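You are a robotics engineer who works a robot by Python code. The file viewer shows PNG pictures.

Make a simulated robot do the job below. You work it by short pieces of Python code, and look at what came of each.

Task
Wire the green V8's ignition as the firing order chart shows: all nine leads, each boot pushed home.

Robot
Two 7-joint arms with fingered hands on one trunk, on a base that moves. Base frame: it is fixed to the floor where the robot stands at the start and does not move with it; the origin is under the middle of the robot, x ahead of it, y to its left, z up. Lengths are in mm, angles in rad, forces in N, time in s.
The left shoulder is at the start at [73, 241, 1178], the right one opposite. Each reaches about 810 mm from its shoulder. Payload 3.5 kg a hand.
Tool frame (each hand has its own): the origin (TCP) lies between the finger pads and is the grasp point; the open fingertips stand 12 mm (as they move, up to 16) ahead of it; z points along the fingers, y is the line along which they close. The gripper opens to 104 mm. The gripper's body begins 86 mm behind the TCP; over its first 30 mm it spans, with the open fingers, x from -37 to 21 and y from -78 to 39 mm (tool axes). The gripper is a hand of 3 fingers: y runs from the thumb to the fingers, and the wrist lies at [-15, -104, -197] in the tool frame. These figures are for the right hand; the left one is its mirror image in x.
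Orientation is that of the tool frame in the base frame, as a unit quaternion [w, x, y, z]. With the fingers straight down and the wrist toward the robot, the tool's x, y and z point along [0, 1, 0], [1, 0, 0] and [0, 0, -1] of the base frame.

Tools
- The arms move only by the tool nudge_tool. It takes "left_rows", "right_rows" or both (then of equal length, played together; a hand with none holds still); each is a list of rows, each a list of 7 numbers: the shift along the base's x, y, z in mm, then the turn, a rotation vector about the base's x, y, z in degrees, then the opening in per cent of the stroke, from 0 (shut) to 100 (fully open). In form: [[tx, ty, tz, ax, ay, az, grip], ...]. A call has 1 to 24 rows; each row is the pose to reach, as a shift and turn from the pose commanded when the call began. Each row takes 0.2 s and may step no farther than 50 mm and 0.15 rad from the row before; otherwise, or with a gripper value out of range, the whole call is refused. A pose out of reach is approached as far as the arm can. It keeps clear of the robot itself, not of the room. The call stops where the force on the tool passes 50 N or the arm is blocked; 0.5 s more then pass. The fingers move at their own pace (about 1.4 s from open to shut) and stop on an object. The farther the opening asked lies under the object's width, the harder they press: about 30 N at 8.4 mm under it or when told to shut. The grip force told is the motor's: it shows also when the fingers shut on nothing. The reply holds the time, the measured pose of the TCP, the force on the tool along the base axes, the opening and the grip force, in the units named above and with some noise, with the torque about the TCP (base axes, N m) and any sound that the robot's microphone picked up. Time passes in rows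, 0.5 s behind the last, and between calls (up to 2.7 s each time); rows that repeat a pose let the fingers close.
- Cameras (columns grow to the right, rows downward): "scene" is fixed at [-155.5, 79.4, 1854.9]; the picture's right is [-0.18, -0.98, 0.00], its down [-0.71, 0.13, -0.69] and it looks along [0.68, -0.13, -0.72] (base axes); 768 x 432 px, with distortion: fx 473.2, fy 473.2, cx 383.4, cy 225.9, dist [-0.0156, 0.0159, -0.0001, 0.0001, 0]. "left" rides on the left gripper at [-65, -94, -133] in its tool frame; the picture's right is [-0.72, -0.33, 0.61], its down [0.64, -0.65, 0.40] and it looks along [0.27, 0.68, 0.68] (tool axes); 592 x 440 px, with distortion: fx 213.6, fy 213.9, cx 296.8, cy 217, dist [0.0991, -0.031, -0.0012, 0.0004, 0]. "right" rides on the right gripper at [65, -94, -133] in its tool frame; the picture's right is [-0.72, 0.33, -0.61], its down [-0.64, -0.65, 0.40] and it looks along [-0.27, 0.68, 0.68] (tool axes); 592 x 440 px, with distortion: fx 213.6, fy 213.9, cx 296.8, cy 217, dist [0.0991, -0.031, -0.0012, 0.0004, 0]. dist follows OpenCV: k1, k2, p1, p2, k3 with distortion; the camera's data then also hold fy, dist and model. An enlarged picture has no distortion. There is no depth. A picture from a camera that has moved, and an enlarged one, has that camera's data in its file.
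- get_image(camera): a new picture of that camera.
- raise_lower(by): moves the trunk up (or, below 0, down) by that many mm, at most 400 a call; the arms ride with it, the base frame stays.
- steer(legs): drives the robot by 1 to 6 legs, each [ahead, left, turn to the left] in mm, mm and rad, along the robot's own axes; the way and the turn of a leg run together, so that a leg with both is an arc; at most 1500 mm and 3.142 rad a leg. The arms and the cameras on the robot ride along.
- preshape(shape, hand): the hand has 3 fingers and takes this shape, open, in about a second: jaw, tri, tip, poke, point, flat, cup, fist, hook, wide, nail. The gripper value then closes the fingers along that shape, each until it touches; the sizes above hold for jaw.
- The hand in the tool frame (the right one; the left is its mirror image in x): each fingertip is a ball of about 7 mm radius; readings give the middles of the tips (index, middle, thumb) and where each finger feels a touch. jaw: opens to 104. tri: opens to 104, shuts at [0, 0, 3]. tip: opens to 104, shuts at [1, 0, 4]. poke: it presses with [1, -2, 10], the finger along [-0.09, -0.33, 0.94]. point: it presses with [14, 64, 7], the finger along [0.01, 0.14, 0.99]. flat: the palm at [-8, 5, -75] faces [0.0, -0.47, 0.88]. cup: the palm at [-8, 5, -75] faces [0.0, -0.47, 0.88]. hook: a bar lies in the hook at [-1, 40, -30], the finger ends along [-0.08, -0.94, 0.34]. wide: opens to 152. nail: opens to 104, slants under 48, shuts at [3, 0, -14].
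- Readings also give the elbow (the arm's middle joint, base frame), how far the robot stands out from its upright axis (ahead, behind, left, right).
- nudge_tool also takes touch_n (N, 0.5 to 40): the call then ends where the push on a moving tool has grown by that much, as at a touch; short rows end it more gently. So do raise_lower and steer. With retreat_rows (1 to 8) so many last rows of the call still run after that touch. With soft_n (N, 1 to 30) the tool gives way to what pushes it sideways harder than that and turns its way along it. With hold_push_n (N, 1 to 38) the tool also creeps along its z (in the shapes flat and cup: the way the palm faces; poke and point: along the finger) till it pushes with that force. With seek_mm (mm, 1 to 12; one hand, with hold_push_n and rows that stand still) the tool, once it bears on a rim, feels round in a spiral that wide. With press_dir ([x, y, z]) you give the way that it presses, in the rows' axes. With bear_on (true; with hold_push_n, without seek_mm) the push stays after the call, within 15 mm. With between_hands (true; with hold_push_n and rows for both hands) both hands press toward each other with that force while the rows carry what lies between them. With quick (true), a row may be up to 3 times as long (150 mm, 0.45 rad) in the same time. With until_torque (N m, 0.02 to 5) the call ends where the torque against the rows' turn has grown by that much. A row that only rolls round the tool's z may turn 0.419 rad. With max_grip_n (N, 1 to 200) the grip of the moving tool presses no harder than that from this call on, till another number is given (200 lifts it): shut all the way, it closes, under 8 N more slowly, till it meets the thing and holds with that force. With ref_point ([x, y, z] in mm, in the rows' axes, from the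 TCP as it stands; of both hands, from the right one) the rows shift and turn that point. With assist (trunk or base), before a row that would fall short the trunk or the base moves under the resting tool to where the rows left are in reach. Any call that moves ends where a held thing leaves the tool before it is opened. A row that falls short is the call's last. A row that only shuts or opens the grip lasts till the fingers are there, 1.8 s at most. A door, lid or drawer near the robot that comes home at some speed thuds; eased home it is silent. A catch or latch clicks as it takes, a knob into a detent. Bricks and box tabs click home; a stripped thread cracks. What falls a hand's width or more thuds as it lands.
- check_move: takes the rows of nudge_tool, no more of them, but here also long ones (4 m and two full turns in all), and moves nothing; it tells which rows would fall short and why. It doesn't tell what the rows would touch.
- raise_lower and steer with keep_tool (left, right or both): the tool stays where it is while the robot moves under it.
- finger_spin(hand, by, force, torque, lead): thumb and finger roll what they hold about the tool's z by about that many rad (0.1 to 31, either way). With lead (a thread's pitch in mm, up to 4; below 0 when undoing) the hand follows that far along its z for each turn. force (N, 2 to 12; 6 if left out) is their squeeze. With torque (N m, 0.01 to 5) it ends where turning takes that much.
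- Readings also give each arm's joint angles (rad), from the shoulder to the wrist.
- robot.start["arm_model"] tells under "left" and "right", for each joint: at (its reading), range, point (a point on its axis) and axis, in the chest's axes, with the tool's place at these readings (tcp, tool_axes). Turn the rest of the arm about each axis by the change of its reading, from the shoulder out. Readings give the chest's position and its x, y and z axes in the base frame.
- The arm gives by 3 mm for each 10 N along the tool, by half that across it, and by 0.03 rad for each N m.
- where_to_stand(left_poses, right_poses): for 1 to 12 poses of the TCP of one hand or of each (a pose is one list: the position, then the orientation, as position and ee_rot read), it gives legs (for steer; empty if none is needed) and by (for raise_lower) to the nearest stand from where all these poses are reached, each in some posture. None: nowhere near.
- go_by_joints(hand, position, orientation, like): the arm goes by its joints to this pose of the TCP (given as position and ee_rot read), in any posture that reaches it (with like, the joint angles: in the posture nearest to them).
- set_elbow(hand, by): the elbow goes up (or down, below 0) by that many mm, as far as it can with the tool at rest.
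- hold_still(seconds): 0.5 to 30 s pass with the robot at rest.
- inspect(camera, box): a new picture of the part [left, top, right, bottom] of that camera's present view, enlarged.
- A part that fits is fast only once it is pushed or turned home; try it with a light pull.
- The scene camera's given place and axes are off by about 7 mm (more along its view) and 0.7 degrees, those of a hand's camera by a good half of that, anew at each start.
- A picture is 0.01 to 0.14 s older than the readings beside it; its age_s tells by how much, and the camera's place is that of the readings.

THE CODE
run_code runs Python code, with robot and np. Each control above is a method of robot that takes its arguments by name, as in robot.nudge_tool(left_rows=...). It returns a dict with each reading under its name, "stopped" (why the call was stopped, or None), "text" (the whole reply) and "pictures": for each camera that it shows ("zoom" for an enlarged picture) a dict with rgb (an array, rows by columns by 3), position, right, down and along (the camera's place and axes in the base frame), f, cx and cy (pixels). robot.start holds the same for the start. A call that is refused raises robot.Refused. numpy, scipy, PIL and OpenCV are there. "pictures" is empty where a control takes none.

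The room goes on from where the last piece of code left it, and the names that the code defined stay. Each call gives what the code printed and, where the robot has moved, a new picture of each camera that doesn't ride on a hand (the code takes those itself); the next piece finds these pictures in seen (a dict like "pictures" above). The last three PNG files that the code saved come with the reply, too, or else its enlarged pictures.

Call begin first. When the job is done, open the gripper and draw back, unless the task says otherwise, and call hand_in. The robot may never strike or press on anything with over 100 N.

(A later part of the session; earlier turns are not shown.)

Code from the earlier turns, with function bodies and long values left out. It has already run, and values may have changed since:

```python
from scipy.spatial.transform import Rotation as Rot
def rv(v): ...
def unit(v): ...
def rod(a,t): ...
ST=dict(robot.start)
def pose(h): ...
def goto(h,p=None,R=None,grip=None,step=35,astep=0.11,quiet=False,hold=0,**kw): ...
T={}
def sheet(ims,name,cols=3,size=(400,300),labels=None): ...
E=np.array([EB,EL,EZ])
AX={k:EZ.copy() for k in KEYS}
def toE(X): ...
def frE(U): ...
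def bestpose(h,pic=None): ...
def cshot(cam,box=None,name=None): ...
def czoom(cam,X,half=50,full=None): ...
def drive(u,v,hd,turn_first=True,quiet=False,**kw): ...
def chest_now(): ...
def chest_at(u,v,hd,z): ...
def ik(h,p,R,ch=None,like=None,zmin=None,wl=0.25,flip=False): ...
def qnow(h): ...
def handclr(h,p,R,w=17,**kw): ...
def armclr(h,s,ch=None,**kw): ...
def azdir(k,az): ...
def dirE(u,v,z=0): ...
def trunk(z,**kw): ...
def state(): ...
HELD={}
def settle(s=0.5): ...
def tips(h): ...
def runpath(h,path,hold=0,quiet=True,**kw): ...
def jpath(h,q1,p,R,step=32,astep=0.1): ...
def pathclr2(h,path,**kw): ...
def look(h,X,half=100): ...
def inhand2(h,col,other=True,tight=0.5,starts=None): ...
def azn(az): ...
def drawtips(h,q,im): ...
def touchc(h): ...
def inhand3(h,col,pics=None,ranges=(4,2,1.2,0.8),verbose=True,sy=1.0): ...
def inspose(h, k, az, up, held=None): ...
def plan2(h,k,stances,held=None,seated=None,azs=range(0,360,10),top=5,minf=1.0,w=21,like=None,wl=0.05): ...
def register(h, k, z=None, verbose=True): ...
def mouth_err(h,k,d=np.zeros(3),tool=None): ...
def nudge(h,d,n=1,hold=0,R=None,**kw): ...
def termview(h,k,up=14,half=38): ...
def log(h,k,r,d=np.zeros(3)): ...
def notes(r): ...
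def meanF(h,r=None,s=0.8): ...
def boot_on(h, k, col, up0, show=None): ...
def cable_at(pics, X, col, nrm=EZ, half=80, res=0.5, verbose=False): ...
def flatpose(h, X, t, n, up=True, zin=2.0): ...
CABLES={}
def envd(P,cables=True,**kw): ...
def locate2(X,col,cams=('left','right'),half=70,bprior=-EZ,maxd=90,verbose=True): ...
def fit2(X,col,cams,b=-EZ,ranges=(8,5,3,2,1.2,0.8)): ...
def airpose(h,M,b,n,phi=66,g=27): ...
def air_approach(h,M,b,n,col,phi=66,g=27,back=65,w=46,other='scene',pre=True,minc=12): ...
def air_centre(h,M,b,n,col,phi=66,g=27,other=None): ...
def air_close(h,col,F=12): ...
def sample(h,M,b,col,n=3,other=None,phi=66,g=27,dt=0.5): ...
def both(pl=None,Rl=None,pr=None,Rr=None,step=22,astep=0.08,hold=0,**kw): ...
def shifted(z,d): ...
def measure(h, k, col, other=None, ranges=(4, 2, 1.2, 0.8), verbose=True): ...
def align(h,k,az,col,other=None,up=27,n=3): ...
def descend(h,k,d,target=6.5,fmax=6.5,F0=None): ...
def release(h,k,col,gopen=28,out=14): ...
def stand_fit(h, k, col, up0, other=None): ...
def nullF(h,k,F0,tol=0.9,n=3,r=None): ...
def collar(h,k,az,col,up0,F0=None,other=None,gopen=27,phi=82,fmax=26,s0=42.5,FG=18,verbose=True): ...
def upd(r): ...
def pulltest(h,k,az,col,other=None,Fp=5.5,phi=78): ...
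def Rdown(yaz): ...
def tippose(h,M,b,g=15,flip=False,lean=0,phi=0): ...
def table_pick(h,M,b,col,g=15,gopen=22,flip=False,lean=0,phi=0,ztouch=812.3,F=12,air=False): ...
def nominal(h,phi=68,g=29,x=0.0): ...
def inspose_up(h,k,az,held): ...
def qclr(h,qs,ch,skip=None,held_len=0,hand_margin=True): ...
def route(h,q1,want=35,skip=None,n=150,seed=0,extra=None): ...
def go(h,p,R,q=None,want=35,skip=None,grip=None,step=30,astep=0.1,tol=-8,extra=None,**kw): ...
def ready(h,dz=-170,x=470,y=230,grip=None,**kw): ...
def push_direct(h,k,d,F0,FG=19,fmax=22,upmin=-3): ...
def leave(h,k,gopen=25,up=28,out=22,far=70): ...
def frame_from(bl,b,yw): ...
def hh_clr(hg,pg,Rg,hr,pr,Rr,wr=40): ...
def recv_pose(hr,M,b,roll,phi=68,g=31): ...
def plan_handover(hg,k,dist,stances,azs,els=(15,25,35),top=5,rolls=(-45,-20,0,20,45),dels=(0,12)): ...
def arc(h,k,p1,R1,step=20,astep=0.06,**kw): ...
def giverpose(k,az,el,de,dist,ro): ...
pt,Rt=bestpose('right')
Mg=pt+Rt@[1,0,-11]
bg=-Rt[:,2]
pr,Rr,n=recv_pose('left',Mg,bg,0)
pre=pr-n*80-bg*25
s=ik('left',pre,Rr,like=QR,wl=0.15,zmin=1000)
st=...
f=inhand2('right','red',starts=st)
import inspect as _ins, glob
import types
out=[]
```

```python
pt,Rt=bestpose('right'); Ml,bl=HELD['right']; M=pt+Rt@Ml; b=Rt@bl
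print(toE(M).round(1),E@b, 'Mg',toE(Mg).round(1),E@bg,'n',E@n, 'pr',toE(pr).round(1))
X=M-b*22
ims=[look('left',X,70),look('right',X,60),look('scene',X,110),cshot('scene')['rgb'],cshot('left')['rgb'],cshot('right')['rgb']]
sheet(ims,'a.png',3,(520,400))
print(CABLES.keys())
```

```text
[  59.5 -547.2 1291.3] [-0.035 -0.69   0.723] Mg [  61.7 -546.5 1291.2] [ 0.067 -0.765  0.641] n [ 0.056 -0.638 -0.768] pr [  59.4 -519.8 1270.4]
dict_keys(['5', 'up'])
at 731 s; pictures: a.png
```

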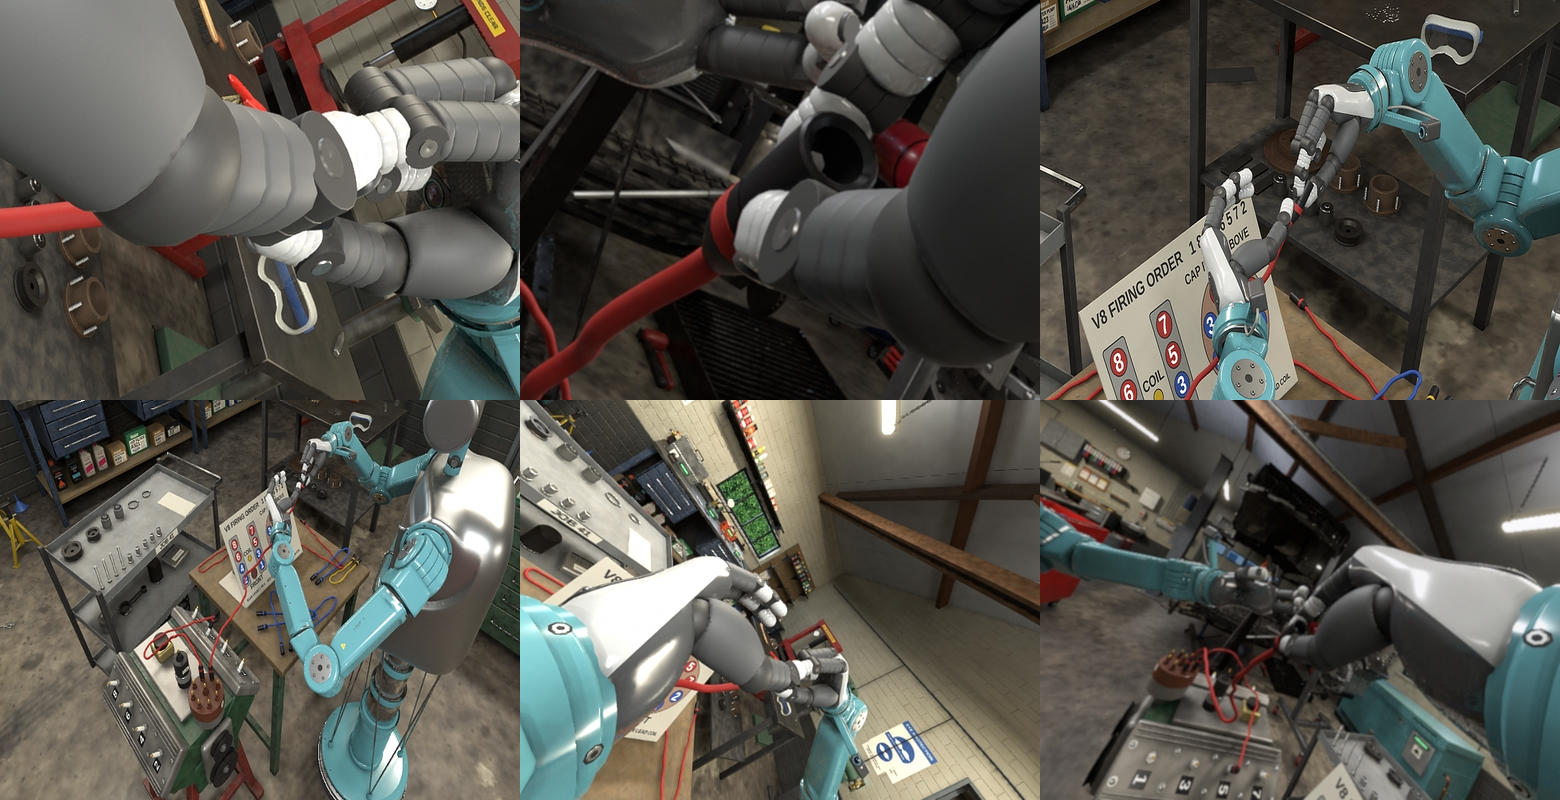

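```python
f=fit2(M-b*31,'red',('right','scene'),b=b,ranges=(4,3,2,1.2,0.8))
print(f.keys())
print('in right tool',Rt.T@(f['M']-pt),Rt.T@f['b'])
print('right axes E',(E@Rt).round(2)); print('left axes E',(E@Rr).round(2))
print(tips('right'),tips('left'))
for g in (29,31,33,35):
    p_,R_=airpose('left',f['M'],f['b'],n,68,g)
    print(g,[round(hh_clr('right',pt,Rt,'left',p_,R_,w),1) for w in (46,30,17)])
ims=f['ims'] if 'ims' in f else [p['rgb'] for p in f['pics']]
sheet(ims,'a.png',2,(520,520))
```

```text
boot at E [  58.3 -548.1 1291.1] axis E [-0.046 -0.693  0.72 ] edges 61 69
dict_keys(['M', 'b', 'P', 'n', 'N', 'ims', 'qs', 'pics'])
in right tool [  4.246  -1.193 -12.237] [ 0.132  0.082 -0.988]
right axes E [[-0.98  0.2  -0.07]
 [ 0.08  0.64  0.76]
 [ 0.2   0.74 -0.64]]
left axes E [[ 0.03  1.    0.08]
 [-0.31  0.09 -0.95]
 [-0.95  0.    0.31]]
  tips [[2.1, 9.2, 3.7], [-8.4, -2.2, -57.3], [1.5, -11.6, 2.2]] w 9.6 gf 12.1 F [-0.1, 1.1, 0.4] z 1282.8
  tips [[-9.4, 31.3, 4.4], [8.2, 30.8, 3.7], [0.0, -31.7, 1.9]] w 48.0 gf 0.1 F [0.2, -0.9, 0.1] z 1316.4
None None
29 [np.float64(4.2), np.float64(-0.3), np.float64(-1.3)]
31 [np.float64(5.2), np.float64(1.0), np.float64(0.2)]
33 [np.float64(6.4), np.float64(2.5), np.float64(1.7)]
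35 [np.float64(7.7), np.float64(4.1), np.float64(3.4)]
at 731 s; pictures: a.png
```

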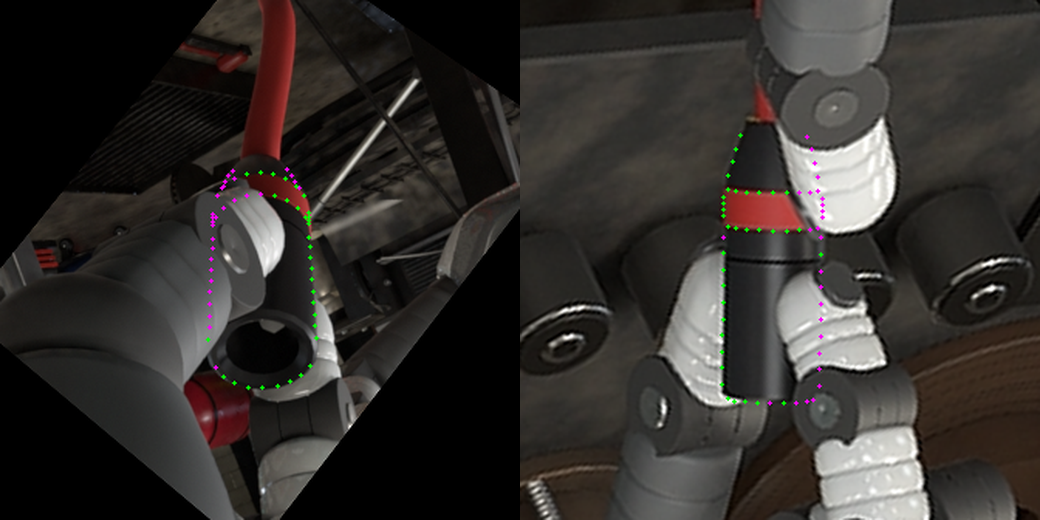

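```python
Mh,bh=f['M'],f['b']; HELD['right']=(Rt.T@(Mh-pt),Rt.T@bh)
def tipgap(hg,pg,Rg,hr,pr,Rr):
    A=np.array(ST[hg+'_fingertips'])[[0,2]]; s=1 if hr=='right' else -1
    B=np.array([[s*8,13.5,4],[-s*8,13.5,4],[0,-14,3]])
    return np.linalg.norm((pg+A@Rg.T)[:,None]-(pr+B@Rr.T)[None],axis=2).min()-14
for ro in (-30,-20,-10,0,10,20,30):
    nn=rod(bh,np.radians(ro))@unit(n-bh*(n@bh)); p_,R_=airpose('left',Mh,bh,nn,68,32); s=ik('left',p_,R_,like=qnow('left'),zmin=1000)
    print(ro,[round(hh_clr('right',pt,Rt,'left',p_,R_,w),1) for w in (46,30,17)],round(tipgap('right',pt,Rt,'left',p_,R_),1),round(R_[:,1]@Rt[:,1],2),s and (round(s['score'],2),s['q'].round(2)))
print(ST['left_fingertips'])
```

```text
-30 [np.float64(16.0), np.float64(10.0), np.float64(6.2)] 7.5 -0.26 (np.float64(0.33), array([ 0.73,  0.54, -0.71,  1.62,  2.38, -0.78,  0.71]))
-20 [np.float64(12.6), np.float64(7.6), np.float64(5.0)] 6.1 -0.09 (np.float64(0.36), array([ 0.67,  0.55, -0.7 ,  1.69,  2.43, -0.63,  0.53]))
-10 [np.float64(9.1), np.float64(4.5), np.float64(2.8)] 4.7 0.08 (np.float64(0.37), array([ 0.58,  0.51, -0.63,  1.74,  2.39, -0.55,  0.39]))
0 [np.float64(5.8), np.float64(1.7), np.float64(0.9)] 3.3 0.26 (np.float64(0.35), array([ 0.49,  0.45, -0.57,  1.78,  2.41, -0.48,  0.18]))
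10 [np.float64(3.0), np.float64(-0.6), np.float64(-0.4)] 2.0 0.42 (np.float64(0.31), array([ 0.39,  0.33, -0.46,  1.79,  2.34, -0.48,  0.02]))
20 [np.float64(0.9), np.float64(-2.1), np.float64(-1.1)] 1.0 0.57 (np.float64(0.27), array([ 0.31,  0.2 , -0.37,  1.78,  2.33, -0.51, -0.19]))
30 [np.float64(0.1), np.float64(-2.5), np.float64(-0.9)] 0.1 0.7 (np.float64(0.03), array([ 0.27,  0.13, -0.35,  1.75,  2.49, -0.53, -0.53]))
[[-9.4, 31.3, 4.4], [8.2, 30.8, 3.7], [0.0, -31.7, 1.9]]
at 731 s; pictures: none, as the robot has not moved
```

```python
nn=rod(bh,np.radians(-20))@unit(n-bh*(n@bh)); p_,R_=airpose('left',Mh,bh,nn,68,31)
print([round(hh_clr('right',pt,Rt,'left',p_-nn*a-bh*c,R_,46),1) for a,c in [(60,20),(40,13),(20,7),(0,0)]])
r=goto('left',p_-nn*60-bh*20,R_,step=15,astep=0.06,quiet=True,hold=1)
r=goto('left',p_-nn*20-bh*7,R_,step=12,quiet=True,hold=2); print(notes(r)); state()
X=Mh-bh*22
sheet([look('left',X,60),look('right',X,60),look('scene',X,70)],'a.png',3,(520,460))
```

```text
[np.float64(37.4), np.float64(23.2), np.float64(12.4), np.float64(12.1)]
[]
t 734 stance [-383. -650.   14.] chest z 1340.9
  L E [  67.5 -504.7 1274.7] F [0.3, 0.4, -0.2] w 48.0 gf 0.0 q [ 0.7   0.56 -0.67  1.65  2.44 -0.68  0.54]
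  R E [  61.4 -538.5 1282.9] F [0.3, -0.6, -0.7] w 9.6 gf 12.3 q [ 0.8   0.42 -0.47  1.93  1.48 -0.91 -0.22]
at 734 s; pictures: scene, a.png
```

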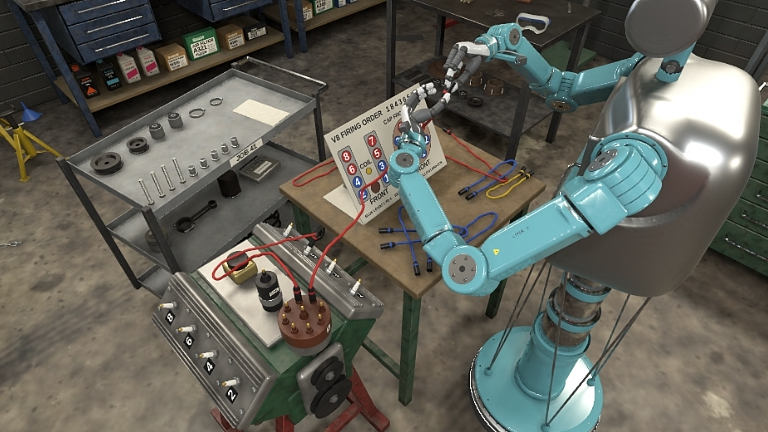

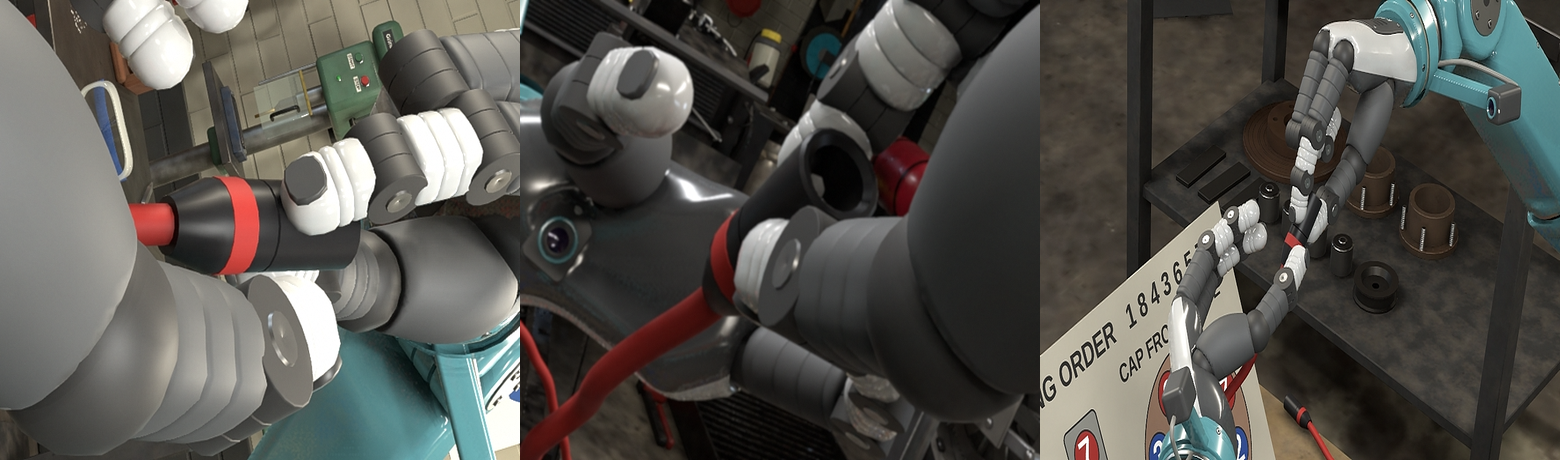

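```python
f=fit2(Mh-bh*31,'red',('left','right'),b=bh,ranges=(4,3,2,1.2,0.8)); Mh,bh=f['M'],f['b']
f=air_approach('left',Mh,bh,nn,'red',68,31,pre=False,other='right'); state()
sheet(f['ims']+[look('scene',Mh-bh*22,60)],'a.png',3,(500,500))
```

```text
boot at E [  59.2 -546.8 1290.9] axis E [-0.043 -0.719  0.694] edges 67 77
  centring error [-0.4 -1.1 -1.8] axis [-0.383  0.003  0.924] edges 80 84
t 734 stance [-383. -650.   14.] chest z 1340.9
  L E [  61.3 -524.  1267.2] F [0.3, 0.3, -1.2] w 48.0 gf 0.2 q [ 0.7   0.57 -0.72  1.7   2.39 -0.62  0.58]
  R E [  61.4 -538.7 1282.8] F [-0.4, 0.9, -1.0] w 9.2 gf 11.7 q [ 0.8   0.42 -0.47  1.93  1.48 -0.91 -0.22]
at 735 s; pictures: scene, a.png
```

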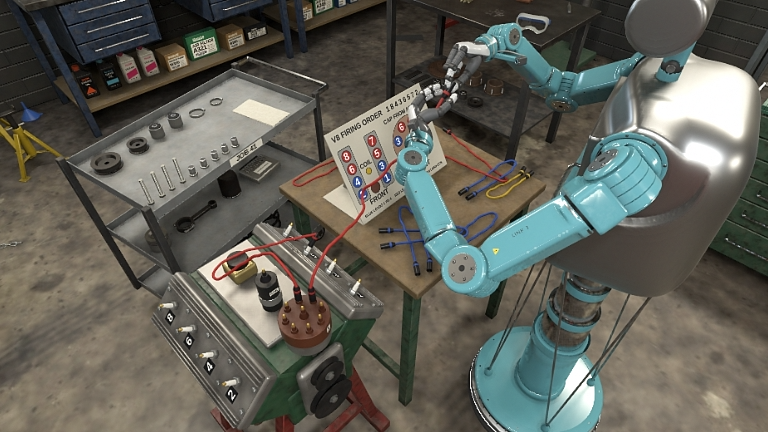

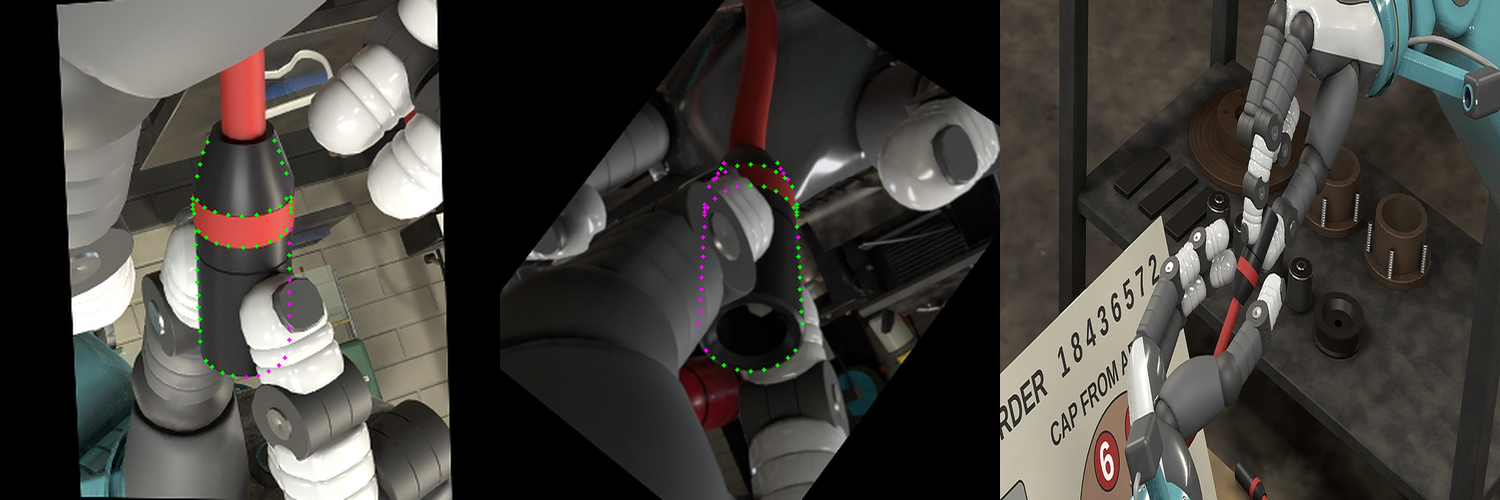

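```python
f=air_close('left','red'); state(); print(HELD['left'], ST['left_touch'], ST['right_touch'])
sheet([f['ims'][0],look('right',Mh-bh*22,50),look('scene',Mh-bh*22,60)],'a.png',3,(500,500))
```

```text
5N 10.6 [[-6.2, 7.1, 4.5], [5.0, 6.2, 1.5], [0.2, -8.2, 3.0]] []
  12N 8.4 12.1 [[-5.4, 7.6, 4.8], [5.7, 7.1, 2.0], [0.9, -7.4, 3.0]] []
  left mouth [-11.2  -0.9  30. ] axis [-0.333 -0.03   0.942] held at s=29.2 c [-1.5  0.   2.5] edges 35 36 moved 1.1 mm 3.6 deg
t 739 stance [-383. -650.   14.] chest z 1340.9
  L E [  61.2 -523.9 1267.4] F [-0.6, 0.1, -0.1] w 8.4 gf 12.1 q [ 0.7   0.57 -0.72  1.7   2.4  -0.62  0.58]
  R E [  61.4 -538.5 1282.8] F [0.0, 0.6, -0.1] w 8.5 gf 11.8 q [ 0.8   0.42 -0.47  1.93  1.48 -0.91 -0.22]
(array([-11.193,  -0.866,  29.979]), array([-0.333, -0.03 ,  0.942])) [[-5.4, 7.6, 4.8], [5.7, 7.1, 2.0], [0.9, -7.4, 3.0]] [[2.4, 5.4, 2.5], None, [1.1, -10.1, 3.6]]
at 739 s; pictures: scene, a.png
```

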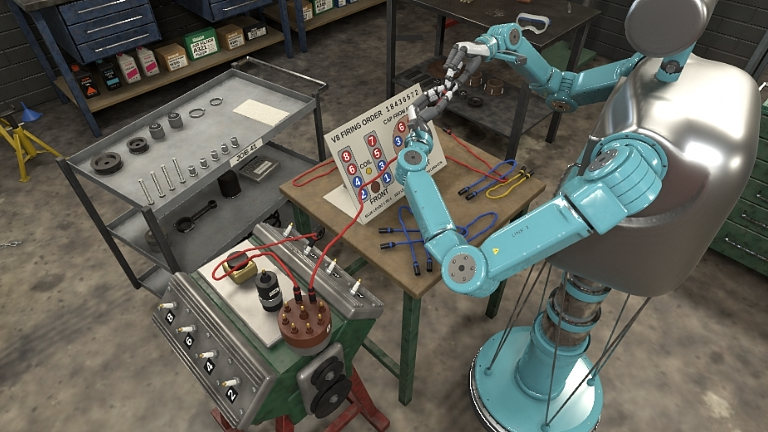

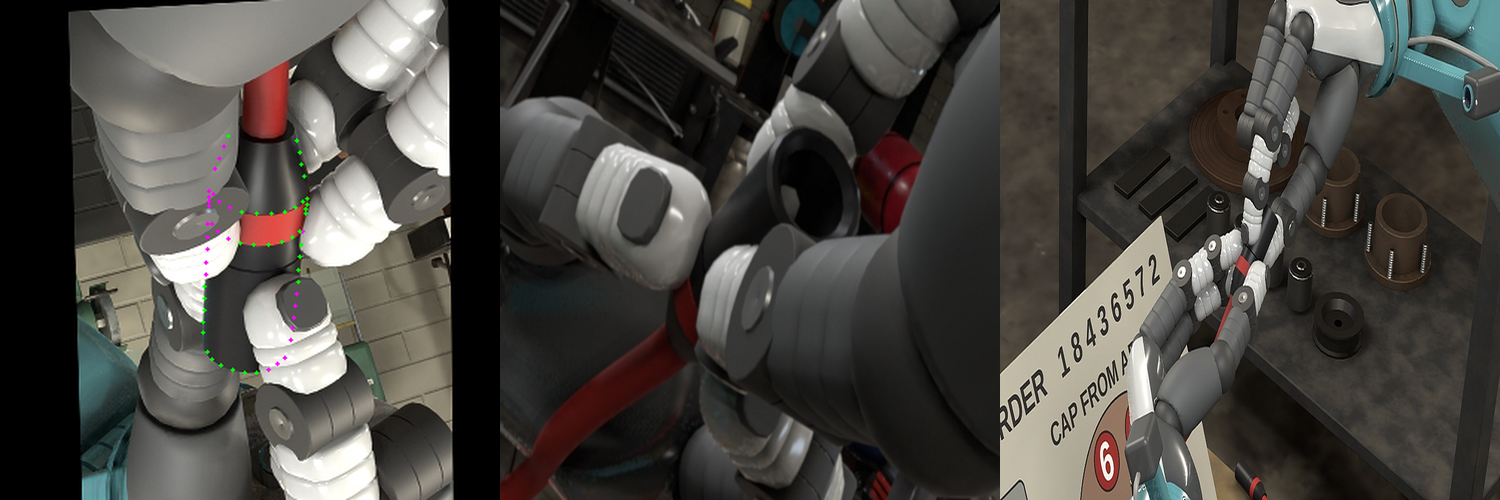

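```python
r=goto('right',grip=28,quiet=True); print(r['right_grip_width'],ST['left_touch'],notes(r))
pt,Rt=pose('right'); r=goto('right',pt+bh*55,Rt,step=10,quiet=True,hold=1); print(notes(r))
f=inhand3('left','red',pics=[czoom('right',Mh-bh*22,50)],ranges=(5,3,2,1.2,0.8)); state()
sheet(f['ims']+[look('scene',Mh-bh*22,80)],'a.png',3,(500,500))
```

```text
30.6 [[-6.0, 7.3, 4.5], [4.8, 7.1, 2.0], [0.4, -7.5, 3.2]] []
[]
  left mouth [-10.9  -1.   29.7] axis [-0.309 -0.04   0.95 ] held at s=28.6 c [-2.   0.1  2.6] edges 67 70 moved 0.4 mm 1.6 deg
t 742 stance [-383. -650.   14.] chest z 1340.9
  L E [  61.3 -523.9 1267.2] F [-0.2, -0.4, -0.1] w 8.5 gf 12.1 q [ 0.7   0.57 -0.72  1.7   2.4  -0.62  0.58]
  R E [  60.  -578.2 1321. ] F [0.3, -0.9, 0.5] w 30.4 gf 0.0 q [ 0.85  0.51 -0.38  1.98  1.58 -0.97 -0.15]
at 742 s; pictures: scene, a.png
```

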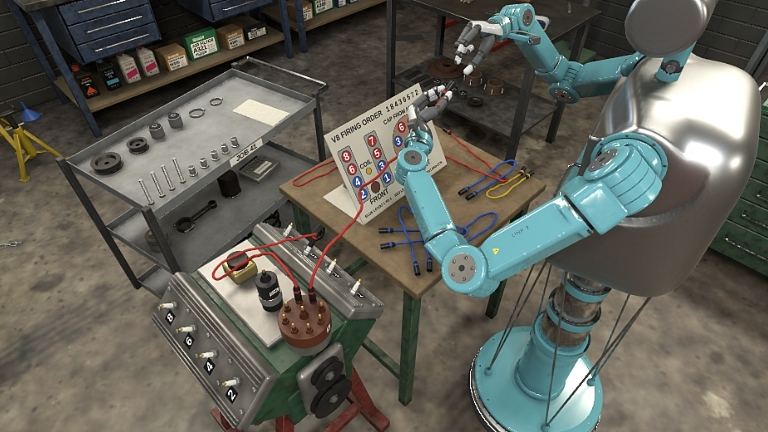

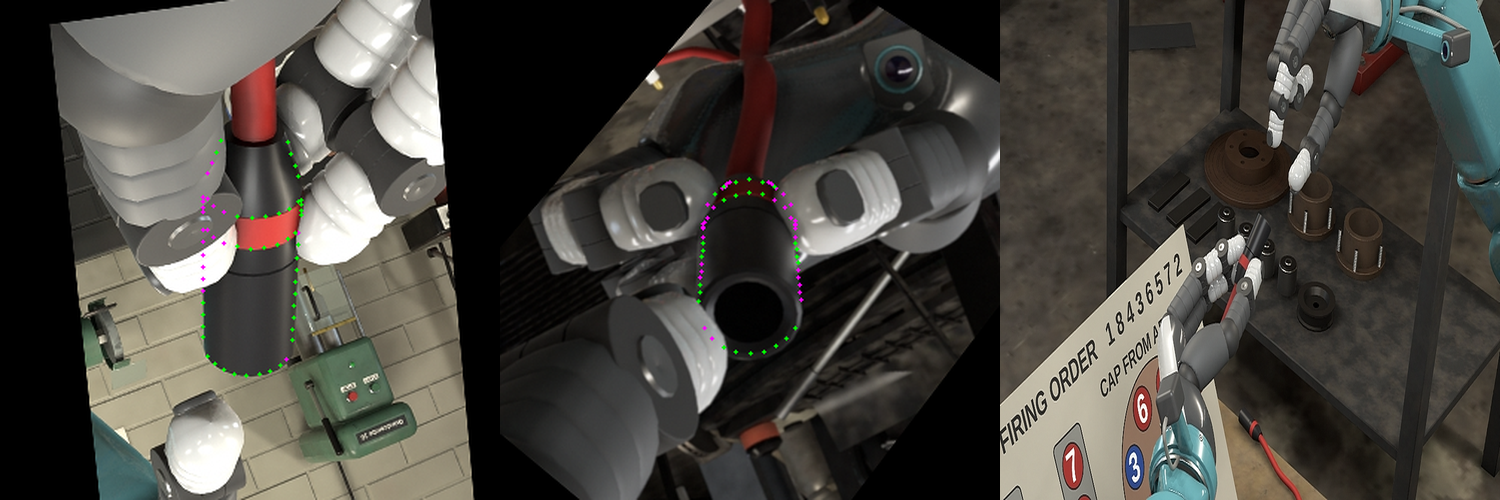

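```python
CABLES.pop('up',None)
sts=[(u,v,hd,z) for u in (-375,) for v in (-450,-500,-550,-600) for hd in (-45,-30,-15,0) for z in (1250,1300,1350)]
res=plan2('left','p7',sts,top=8)
p,R=inspose('left','p7',260,60); print(toE(p).round(),'\n',(E@R).round(2)); print('cap dir in tool',R.T@unit(T['c7']-p), np.linalg.norm(T['c7']-p))
pt,Rt=pose('left'); print('now cap dir in tool',Rt.T@unit(T['c7']-pt), np.linalg.norm(T['c7']-pt)); print((E@Rt).round(2))
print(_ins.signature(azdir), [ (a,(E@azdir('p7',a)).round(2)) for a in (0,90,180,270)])
print(CABLES)
```

```text
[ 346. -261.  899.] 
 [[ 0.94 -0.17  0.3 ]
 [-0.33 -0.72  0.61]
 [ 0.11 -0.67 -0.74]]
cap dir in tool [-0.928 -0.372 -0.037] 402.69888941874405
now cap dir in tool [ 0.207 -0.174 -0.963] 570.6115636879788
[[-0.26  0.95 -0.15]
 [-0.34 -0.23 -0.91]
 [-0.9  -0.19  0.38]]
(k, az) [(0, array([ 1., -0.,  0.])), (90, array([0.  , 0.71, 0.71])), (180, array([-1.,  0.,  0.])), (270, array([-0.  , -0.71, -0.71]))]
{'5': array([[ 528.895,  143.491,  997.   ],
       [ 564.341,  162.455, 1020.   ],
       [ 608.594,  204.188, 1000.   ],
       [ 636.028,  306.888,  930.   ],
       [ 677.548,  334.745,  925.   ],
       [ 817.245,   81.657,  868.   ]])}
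at 742 s; pictures: none, as the robot has not moved
```

```python
print(res, HELD['left'])
def scan(h,k,sts,azs,held=None,cables=True):
    for az in azs:
        p0,R0=inspose(h,k,az,0,held); p1,R1=inspose(h,k,az,55,held)
        c0=handclr(h,p0,R0,21,skip=k,cables=cables); c1=handclr(h,p1,R1,21,skip=k,cables=cables); c2=handclr(h,p0,R0,21,skip=k,cables=False)
        best=[]
        for st in sts:
            ch=chest_at(*st); s0=ik(h,p0,R0,ch,zmin=930); s1=ik(h,p1,R1,ch,zmin=930)
            if s0 and s1: best.append((round(min(s0['score'],s1['score']),2),st,s0['q'].round(1).tolist(),round(armclr(h,s0,ch,cables=False))))
        best.sort(key=lambda t:-t[0])
        print(az,'clr',np.round(c0,1),np.round(c2,1),'x',(E@R0[:,0]).round(1),len(best),best[:1])
sts=[(u,v,hd,z) for u in (-375,) for v in (-400,-500,-600,-700) for hd in (-45,-30,-15,0,15,30) for z in (1150,1250,1350)]
scan('left','p7',sts,range(220,380,10))
```

```text
[(1.27, 260, (-375, -450, -30, 1250), 45.9, 60, 60, [0.9, 0.7, -0.4, 0.9, 0.7, -1.5, -1.6]), (1.27, 270, (-375, -450, -45, 1300), 45.9, 62, 64, [0.3, 0.7, 0.4, 1.1, 0.4, -1.4, -1.5]), (1.27, 280, (-375, -450, -45, 1300), 45.9, 62, 66, [0.2, 0.7, 0.3, 1.2, 0.4, -1.3, -1.3]), (1.27, 290, (-375, -450, -45, 1250), 45.9, 60, 66, [0.1, 0.7, 0.4, 1.5, 0.3, -1.4, -1.1]), (1.27, 300, (-375, -450, -45, 1250), 45.9, 55, 64, [0.1, 0.7, 0.4, 1.5, 0.2, -1.3, -0.9]), (1.27, 310, (-375, -450, -45, 1250), 45.9, 49, 60, [0.0, 0.7, 0.3, 1.5, 0.1, -1.3, -0.7]), (1.24, 320, (-375, -450, -45, 1250), 45.9, 42, 54, [0.0, 0.7, 0.2, 1.6, -0.1, -1.3, -0.4]), (1.23, 250, (-375, -550, -45, 1250), 45.9, 56, 56, [0.3, 1.0, 0.3, 0.8, 0.8, -1.5, -2.0])] (array([-10.861,  -1.025,  29.75 ]), array([-0.309, -0.04 ,  0.95 ]))
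220 clr [40.9 50. ] [40.9 50. ] x [ 0.6 -0.7 -0.3] 2 [(np.float64(0.24), (-375, -500, -45, 1150), [1.6, 1.3, -1.8, 0.7, 1.8, -1.7, -2.3], 50)]
230 clr [40.9 52.1] [40.9 52.1] x [ 0.7 -0.6 -0.2] 7 [(np.float64(0.36), (-375, -500, -45, 1150), [1.5, 1.4, -1.6, 0.9, 1.7, -1.6, -2.0], 52)]
240 clr [40.9 55.3] [40.9 55.3] x [ 0.8 -0.5 -0.1] 8 [(np.float64(0.43), (-375, -400, -45, 1250), [0.8, 1.0, -0.5, 0.8, 1.1, -1.5, -1.8], 55)]
250 clr [40.9 58.5] [40.9 58.5] x [ 0.9 -0.4 -0. ] 12 [(np.float64(0.43), (-375, -400, -45, 1250), [0.5, 1.0, -0.2, 1.0, 0.9, -1.5, -1.6], 59)]
260 clr [40.9 60.7] [40.9 60.7] x [ 0.9 -0.3  0.1] 19 [(np.float64(0.45), (-375, -400, -30, 1250), [1.0, 0.7, -0.8, 0.8, 0.9, -1.4, -1.4], 63)]
270 clr [40.9 62.8] [40.9 62.8] x [ 1.  -0.2  0.2] 21 [(np.float64(0.45), (-375, -400, -45, 1350), [0.4, 0.7, -0.1, 0.8, 0.5, -1.1, -1.4], 66)]
280 clr [40.9 63. ] [40.9 63. ] x [ 0.9 -0.1  0.3] 28 [(np.float64(0.45), (-375, -400, -45, 1350), [0.4, 0.7, -0.0, 0.9, 0.4, -1.1, -1.1], 68)]
290 clr [40.9 61.6] [40.9 61.6] x [0.9 0.  0.5] 30 [(np.float64(0.45), (-375, -400, -45, 1250), [0.2, 0.7, 0.3, 1.5, 0.3, -1.4, -1.0], 68)]
300 clr [40.9 57.3] [40.9 57.3] x [0.8 0.1 0.6] 34 [(np.float64(0.45), (-375, -400, -45, 1250), [0.2, 0.7, 0.2, 1.5, 0.2, -1.4, -0.8], 59)]
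310 clr [40.9 51.7] [40.9 51.7] x [0.7 0.2 0.7] 35 [(np.float64(0.45), (-375, -400, -45, 1250), [0.2, 0.7, 0.2, 1.5, 0.0, -1.3, -0.6], 61)]
320 clr [40.9 44. ] [40.9 44. ] x [0.6 0.3 0.7] 35 [(np.float64(0.45), (-375, -400, -45, 1250), [0.2, 0.7, 0.1, 1.5, -0.1, -1.4, -0.3], 54)]
330 clr [40.9 34.9] [40.9 34.9] x [0.5 0.4 0.8] 35 [(np.float64(0.45), (-375, -400, -45, 1250), [0.2, 0.7, 0.0, 1.5, -0.2, -1.4, -0.1], 46)]
340 clr [40.9 23.9] [40.9 23.9] x [0.3 0.4 0.9] 34 [(np.float64(0.45), (-375, -400, -45, 1250), [0.2, 0.7, -0.1, 1.4, -0.3, -1.4, 0.1], 35)]
350 clr [40.9 10.8] [40.9 10.8] x [0.2 0.4 0.9] 29 [(np.float64(0.45), (-375, -500, -45, 1250), [0.0, 0.7, 0.1, 1.4, -0.4, -1.3, 0.2], 22)]
360 clr [40.9 -3.7] [40.9 -3.7] x [-0.   0.5  0.9] 28 [(np.float64(0.45), (-375, -500, -45, 1250), [0.1, 0.7, 0.1, 1.3, -0.5, -1.4, 0.4], 9)]
370 clr [ 40.9 -19.1] [ 40.9 -19.1] x [-0.2  0.4  0.9] 22 [(np.float64(0.45), (-375, -500, -45, 1250), [0.2, 0.7, -0.0, 1.2, -0.6, -1.5, 0.6], -5)]
at 742 s; pictures: none, as the robot has not moved
```

```python
def cabletrace(h,path,k,every=4):
    c0=T[k]+AX[k]*30
    for i,(p,R) in enumerate(path):
        if i%every==0 or i==len(path)-1: print('  ',i,toE(p).round(),'d %.0f'%np.linalg.norm(p-c0),'dir',(R.T@unit(c0-p)).round(2),'clr',np.round(handclr(h,p,R,17)))
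pt,Rt=pose('left'); U_=dirE(1,0,0)
for ang in (90,110,130):
  for Pm in ([170,-400,1250],[200,-380,1200]):
    Rm=rod(U_,np.radians(ang))@Rt; pm=frE(Pm)
    s0=ik('left',pm,Rm,like=qnow('left'),zmin=1000,wl=0.1); s1=ik('left',pm,Rm,chest_at(-375,-450,-45,1341),zmin=1000)
    print(ang,Pm,s0 and (round(s0['score'],2),s0['q'].round(1)),s1 and (round(s1['score'],2),s1['q'].round(1)))
p,R=inspose('left','p7',310,60); print((E@R).round(2)); print(Rot.from_matrix(E@R@Rt.T@E.T).as_rotvec()*57.3)
```

```text
90 [170, -400, 1250] (np.float64(0.34), array([ 1.7,  0.4, -1.2,  1.1,  1.4, -1.4,  0.8])) (np.float64(0.29), array([ 1.3,  1.8, -0.9,  2.3,  1.5, -1.5,  1.7]))
90 [200, -380, 1200] (np.float64(0.33), array([ 1.6,  0.4, -1.3,  0.9,  1.4, -1.3,  0.6])) (np.float64(0.36), array([-0.7,  1.3,  1.1,  2.2,  1.3, -1.6,  1.5]))
110 [170, -400, 1250] (np.float64(0.3), array([ 1.7,  0.3, -1.3,  1.2,  1.2, -1.6,  0.8])) (np.float64(0.35), array([ 0.1,  2. ,  0.2,  2.2,  1.5, -1.6,  1.7]))
110 [200, -380, 1200] (np.float64(0.29), array([ 1.6,  0.3, -1.2,  1. ,  1.1, -1.5,  0.7])) (np.float64(0.39), array([ 0.1,  1.8,  0. ,  2.2,  1.4, -1.5,  1.7]))
130 [170, -400, 1250] (np.float64(0.26), array([ 1.9,  0.2, -1.7,  1.2,  1.2, -1.5,  0.9])) (np.float64(0.23), array([-0.3,  2.2,  0.4,  2.1,  1.6, -1.7,  1.7]))
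130 [200, -380, 1200] (np.float64(0.25), array([ 1.7,  0.2, -1.4,  1. ,  0.9, -1.6,  0.7])) (np.float64(0.34), array([-0.4,  2.1,  0.3,  2.1,  1.4, -1.6,  1.7]))
[[ 0.72  0.64  0.26]
 [ 0.22 -0.57  0.79]
 [ 0.66 -0.51 -0.55]]
[144.362 -70.512 -65.471]
at 742 s; pictures: none, as the robot has not moved
```

```python
p0,R0=inspose('left','p7',310,0); p1,R1=inspose('left','p7',310,60)
for v in (-450,-500,-550,-600):
    row=[]
    for hd in (-45,-30,-15,0):
        b_=[]
        for z in (1250,1300,1340):
            ch=chest_at(-375,v,hd,z); s0=ik('left',p0,R0,ch,zmin=930); s1=ik('left',p1,R1,ch,zmin=930)
            b_.append(round(float(min(s0['score'],s1['score'])),2) if s0 and s1 else None)
        row.append(b_)
    print(v,row)
Rm=rv(Rot.from_matrix(R1@Rt.T).as_rotvec()*0.55)@Rt; pm=frE([190,-420,1220])
s0=ik('left',pm,Rm,like=qnow('left'),zmin=1000,wl=0.1); print(s0['score'],s0['q'].round(2))
for st in [(-375,-500,-30,1340),(-375,-550,-30,1340),(-375,-500,-45,1340)]:
    s1=ik('left',pm,Rm,chest_at(*st),zmin=1000,like=s0['q'],wl=0.1); print(st,s1['score'],s1['q'].round(2))
path=jpath('left',s0['q'],pm,Rm,15,0.05); cabletrace('left',path,'c7'); print(pathclr2('left',path))
```

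```text
-450 [[0.45, 0.45, 0.45], [0.45, 0.45, 0.45], [0.44, 0.08, None], [None, None, None]]
-500 [[0.45, 0.45, 0.45], [0.45, 0.45, 0.45], [0.45, 0.19, None], [None, None, None]]
-550 [[0.45, 0.45, 0.45], [0.45, 0.45, 0.45], [0.45, 0.21, None], [None, None, None]]
-600 [[0.45, 0.45, 0.45], [0.45, 0.45, 0.37], [0.45, 0.13, None], [None, None, None]]
Traceback (most recent call last):
  File "code142", line 12, in <module>
    s0=ik('left',pm,Rm,like=qnow('left'),zmin=1000,wl=0.1); print(s0['score'],s0['q'].round(2))
                                                                  ~~^^^^^^^^^
TypeError: 'NoneType' object is not subscriptable
at 742 s; pictures: none, as the robot has not moved
```

```python
Rm=rod(U_,np.radians(90))@Rt; pm=frE([160,-420,1230])
s0=ik('left',pm,Rm,like=qnow('left'),zmin=1000,wl=0.1); print(s0['score'],s0['q'].round(2))
for st in [(-380,-620,0,1340),(-375,-590,-15,1340),(-375,-560,-30,1340)]:
    s1=ik('left',pm,Rm,chest_at(*st),zmin=1000,like=s0['q'],wl=0.1); print(st,s1['score'],s1['q'].round(2))
path=jpath('left',s0['q'],pm,Rm,15,0.05); cabletrace('left',path,'c7'); print(pathclr2('left',path))
```

```text
0.3345222377654965 [ 1.6   0.45 -1.23  1.26  1.38 -1.37  0.89]
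(-380, -620, 0, 1340) 0.4087186149374821 [ 1.47  0.78 -1.06  1.64  1.29 -1.5   1.13]
(-375, -590, -15, 1340) 0.3556226992554366 [ 1.32  1.15 -0.89  1.95  1.31 -1.56  1.32]
(-375, -560, -30, 1340) 0.2849139060192473 [ 0.96  1.6  -0.59  2.17  1.43 -1.43  1.46]
   0 [  62. -529. 1265.] d 559 dir [ 0.2  -0.2  -0.96] clr [295. 279.]
   4 [  64. -546. 1255.] d 570 dir [ 0.35 -0.24 -0.9 ] clr [289. 288.]
   8 [  70. -555. 1242.] d 572 dir [ 0.5  -0.27 -0.82] clr [281. 280.]
   12 [  79. -554. 1228.] d 567 dir [ 0.64 -0.27 -0.72] clr [272. 271.]
   16 [  92. -545. 1215.] d 555 dir [ 0.77 -0.25 -0.59] clr [261. 262.]
   20 [ 107. -526. 1207.] d 537 dir [ 0.87 -0.21 -0.44] clr [246. 254.]
   24 [ 124. -500. 1205.] d 516 dir [ 0.95 -0.16 -0.27] clr [234. 251.]
   28 [ 141. -467. 1211.] d 493 dir [ 0.99 -0.1  -0.07] clr [227. 255.]
   32 [ 157. -430. 1225.] d 472 dir [ 0.99 -0.04  0.13] clr [230. 268.]
   33 [ 160. -420. 1230.] d 468 dir [ 0.98 -0.02  0.18] clr [231. 273.]
(np.float64(227.14183134926625), np.float64(46.142072573639375))
at 742 s; pictures: none, as the robot has not moved
```

```python
pr_,Rr_=pose('right'); r=goto('right',pr_+dirE(-50,-110,40),Rr_,step=30,quiet=True)
r=runpath('left',jpath('left',s0['q'],pm,Rm,15,0.05),hold=1); print(notes(r)); 
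f=inhand3('left','red',ranges=(5,3,2,1.2,0.8)); state()
sheet(f['ims']+[cshot('right')['rgb']],'a.png',2,(600,450))
```

```text
[]
  left mouth [-12.4  -1.5  29.8] axis [-0.37  -0.065  0.927] held at s=29.4 c [-1.5  0.4  2.6] edges 42 44 moved 1.6 mm 4.0 deg
t 751 stance [-383. -650.   14.] chest z 1342.2
  L E [ 159.  -418.9 1229.1] F [-0.2, -0.2, 0.1] w 9.0 gf 12.2 q [ 1.68  0.47 -1.37  1.25  1.48 -1.29  0.89]
  R E [  58.3 -580.4 1320.4] F [0.5, -0.6, -0.8] w 30.4 gf 0.0 q [ 0.84  0.51 -0.38  1.98  1.58 -0.97 -0.16]
at 752 s; pictures: scene, a.png
```

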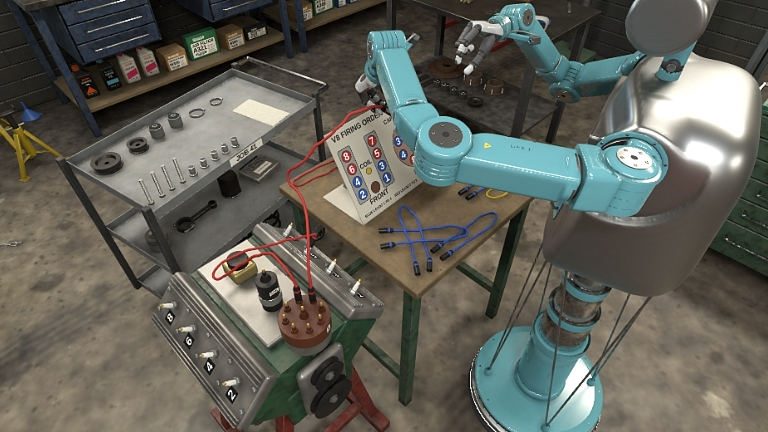

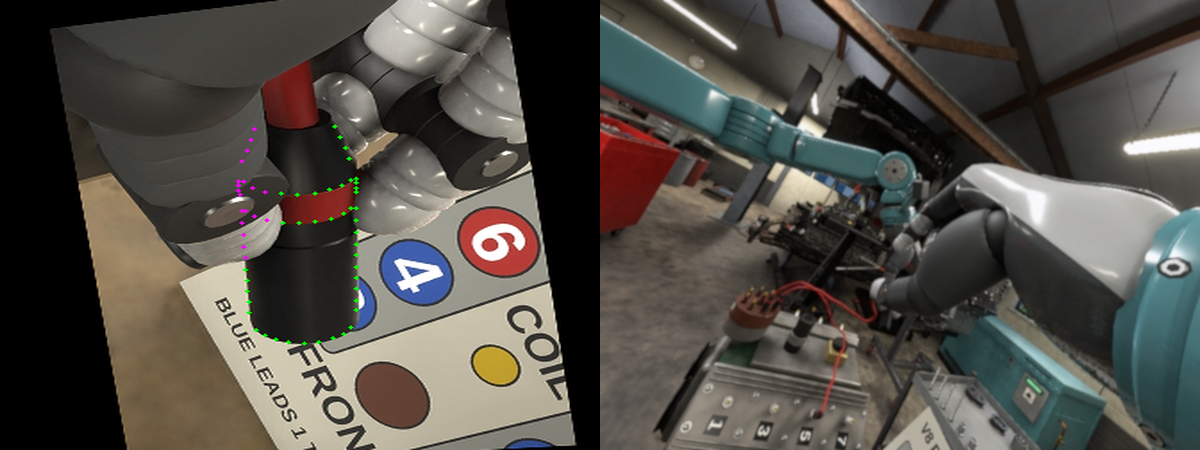

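```python
def dE(u,v,z=0): return E.T@np.array([u,v,z],float)
pr_,Rr_=pose('right'); r=goto('right',pr_+dE(-50,-110,30),Rr_,step=30,quiet=True); print(notes(r))
r=drive(-375,-570,-20,keep_tool='left'); state(); print(notes(r) if r else None)
p1,R1=inspose('left','p7',310,90); print(toE(p1))
for z in (1340,1300,1260):
    s=ik('left',p1,R1,chest_at(-375,-570,-20,z),zmin=960); s0=ik('left',*inspose('left','p7',310,0),chest_at(-375,-570,-20,z),zmin=960); print(z,s and (s['score'],s['q'].round(2)),s0 and (s0['score'],s0['q'].round(2)))
```

```text
[]
stance [-378.85  -574.071  -19.936] stop None t 763.7 [('left_touch', [[-6.5, 6.9, 3.9], [5.9, 7.3, 2.0], [-0.5, -7.3, 3.4]])]
t 764 stance [-379. -574.  -20.] chest z 1343.1
  L E [ 161.4 -420.  1229.4] F [0.2, 0.0, -0.2] w 8.2 gf 12.3 q [ 1.66  1.31 -1.32  2.02  1.39 -1.42  1.41]
  R E [ -71.2 -822.6 1352.8] F [-0.1, -0.5, -0.3] w 30.4 gf 0.0 q [ 0.66  0.77 -0.04  2.21  1.86 -1.06 -0.11]
[]
[ 344.34  -282.266  920.994]
1340 (np.float64(0.44954918633916874), array([ 0.93,  0.69, -1.16,  0.92,  0.36, -0.89, -0.31])) (np.float64(0.07714642895975642), array([ 0.91,  0.56, -1.2 ,  0.43,  0.45, -0.51, -0.42]))
1300 (np.float64(0.44973821352798243), array([ 0.78,  0.69, -0.71,  1.14,  0.22, -1.08, -0.53])) (np.float64(0.449863497922818), array([ 0.74,  0.7 , -0.74,  0.87,  0.24, -0.78, -0.55]))
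1260 (np.float64(0.44926714499383624), array([ 0.72,  0.68, -0.49,  1.31,  0.17, -1.23, -0.66])) (np.float64(0.4495072956956344), array([ 0.62,  0.69, -0.4 ,  1.11,  0.17, -0.96, -0.73]))
at 764 s; pictures: scene
```

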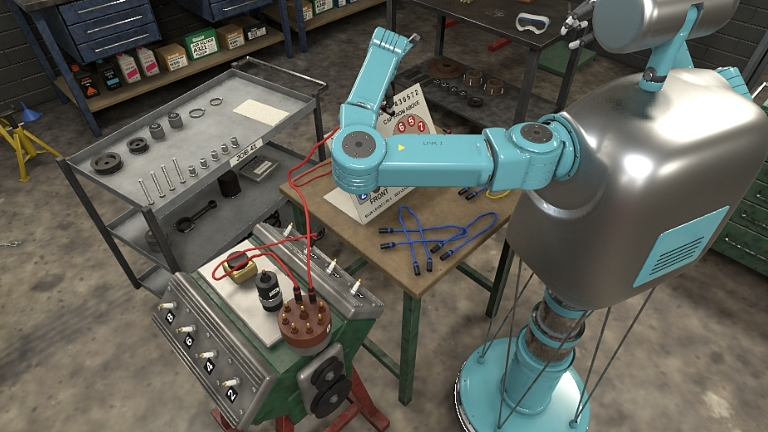

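```python
r=trunk(1275); state()
p1,R1=inspose('left','p7',310,70); p1h=p1+[0,0,70]
s=ik('left',p1h,R1,zmin=960,like=qnow('left'),wl=0.1); print(s['q'].round(2),s['score'])
path=jpath('left',s['q'],p1h,R1,15,0.05); cabletrace('left',path,'c7'); print(pathclr2('left',path))
print(qclr('left',np.linspace(qnow('left'),s['q'],12),chest_now())[0].round())
```

```text
* left_touch [[-6.0, 7.1, 4.5], [6.1, 6.9, 1.6], [-0.7, -7.6, 2.3]]
t 768 stance [-379. -574.  -20.] chest z 1275.1
  L E [ 160.  -421.7 1162.3] F [0.6, 0.1, 0.4] w 8.2 gf 11.9 q [ 1.19  1.27 -0.72  2.07  1.32 -1.58  1.39]
  R E [ -73.  -820.8 1284.5] F [-0.1, -0.1, -0.2] w 30.4 gf 0.1 q [ 0.66  0.8  -0.01  2.26  1.88 -1.04 -0.09]
[ 1.09  0.94 -1.14  1.33  0.53 -1.16 -0.4 ] 0.25998686619151223
   0 [ 169. -419. 1156.] d 438 dir [ 0.99 -0.12  0.07] clr [179. 213.]
   4 [ 201. -407. 1131.] d 432 dir [ 0.93 -0.34  0.16] clr [139. 176.]
   8 [ 228. -392. 1104.] d 425 dir [ 0.81 -0.53  0.23] clr [103. 143.]
   12 [ 252. -375. 1079.] d 418 dir [ 0.67 -0.69  0.29] clr [ 72. 112.]
   16 [ 272. -357. 1056.] d 412 dir [ 0.5  -0.81  0.32] clr [46. 83.]
   20 [ 290. -339. 1035.] d 407 dir [ 0.31 -0.89  0.33] clr [28. 58.]
   24 [ 305. -320. 1017.] d 403 dir [ 0.12 -0.94  0.32] clr [21. 36.]
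   28 [ 318. -303. 1002.] d 401 dir [-0.06 -0.96  0.29] clr [15. 20.]
   32 [ 331. -286.  989.] d 400 dir [-0.24 -0.94  0.24] clr [ 9. 10.]
   36 [ 342. -272.  979.] d 400 dir [-0.4  -0.9   0.18] clr [12. 10.]
   37 [ 344. -268.  977.] d 400 dir [-0.43 -0.89  0.16] clr [15. 12.]
(np.float64(7.988399431545091), np.float64(368.30543242169875))
[189. 162. 135. 109.  84.  60.  40.  27.  21.  14.   9.  12.]
at 768 s; pictures: scene
```

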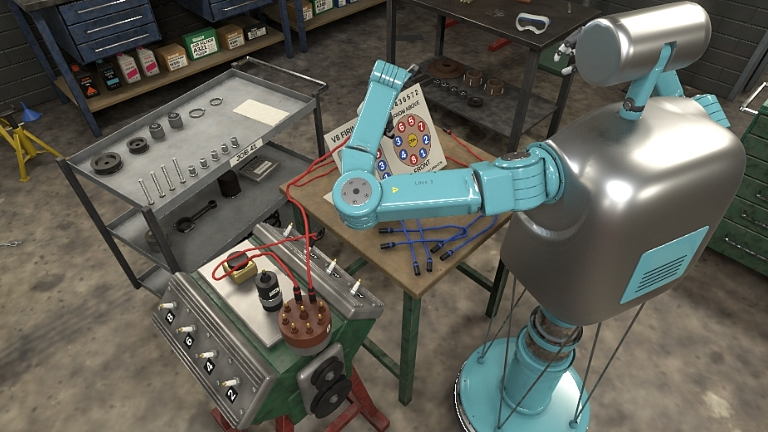

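```python
for az in (260,270,280,290,300,310,320):
    print(az,[np.round(handclr('left',*inspose('left','p7',az,up),21,skip='p7')).tolist() for up in (0,20,35,50,65)], np.round(handclr('left',inspose('left','p7',az,40)[0]+dE(0,50,70),inspose('left','p7',az,40)[1],21)))
for az in (280,300):
    p1,R1=inspose('left','p7',az,40); p1h=p1+dE(0,50,80)
    s=ik('left',p1h,R1,zmin=960,like=qnow('left'),wl=0.1); print(s['q'].round(2),s['score'])
    print(qclr('left',np.linspace(qnow('left'),s['q'],12),chest_now())[0].round())
```

```text
260 [[42.0, 55.0], [60.0, 58.0], [52.0, 50.0], [42.0, 38.0], [31.0, 27.0]] [83. 92.]
270 [[42.0, 57.0], [58.0, 56.0], [49.0, 48.0], [42.0, 37.0], [30.0, 26.0]] [82. 90.]
280 [[42.0, 56.0], [56.0, 53.0], [46.0, 46.0], [40.0, 36.0], [30.0, 25.0]] [82. 88.]
290 [[42.0, 55.0], [54.0, 52.0], [45.0, 42.0], [36.0, 34.0], [28.0, 22.0]] [82. 87.]
300 [[42.0, 52.0], [53.0, 49.0], [42.0, 39.0], [32.0, 31.0], [25.0, 21.0]] [82. 85.]
310 [[42.0, 49.0], [50.0, 46.0], [39.0, 36.0], [29.0, 28.0], [21.0, 19.0]] [83. 82.]
320 [[42.0, 46.0], [48.0, 38.0], [38.0, 33.0], [27.0, 25.0], [19.0, 17.0]] [85. 81.]
[ 1.2   0.99 -1.14  0.98  1.13 -1.1  -1.33] 0.1646232532150868
[189. 163. 136. 110.  85.  63.  47.  44.  48.  56.  71.  93.]
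[ 1.12  1.07 -1.19  1.21  0.81 -0.98 -0.74] 0.21987705193118592
[189. 162. 135. 108.  82.  61.  48.  47.  46.  52.  65.  85.]
at 768 s; pictures: none, as the robot has not moved
```

```python
az=300
r=runpath('left',jpath('left',s['q'],p1h,R1,15,0.05),hold=1); print(notes(r)); state()
f=inhand3('left','red',ranges=(5,3,2,1.2,0.8))
sheet(f['ims']+[cshot('left')['rgb'],look('scene',T['p7']+[0,0,100],250)],'a.png',3,(520,450))
```

```text
[]
t 780 stance [-379. -574.  -20.] chest z 1274.4
  L E [ 344.2 -195.7  967.2] F [-0.4, 0.4, -0.2] w 7.9 gf 11.8 q [ 1.08  1.07 -1.13  1.22  0.8  -0.99 -0.75]
  R E [ -72.2 -823.4 1283. ] F [0.1, -0.9, 0.6] w 30.4 gf 0.1 q [ 0.66  0.79 -0.01  2.26  1.88 -1.04 -0.09]
  left mouth [-9.   1.5 31.8] axis [-0.234  0.085  0.968] held at s=29.4 c [-2.1 -1.   3.3] edges 37 39 moved 4.9 mm 11.9 deg
at 781 s; pictures: scene, a.png
```

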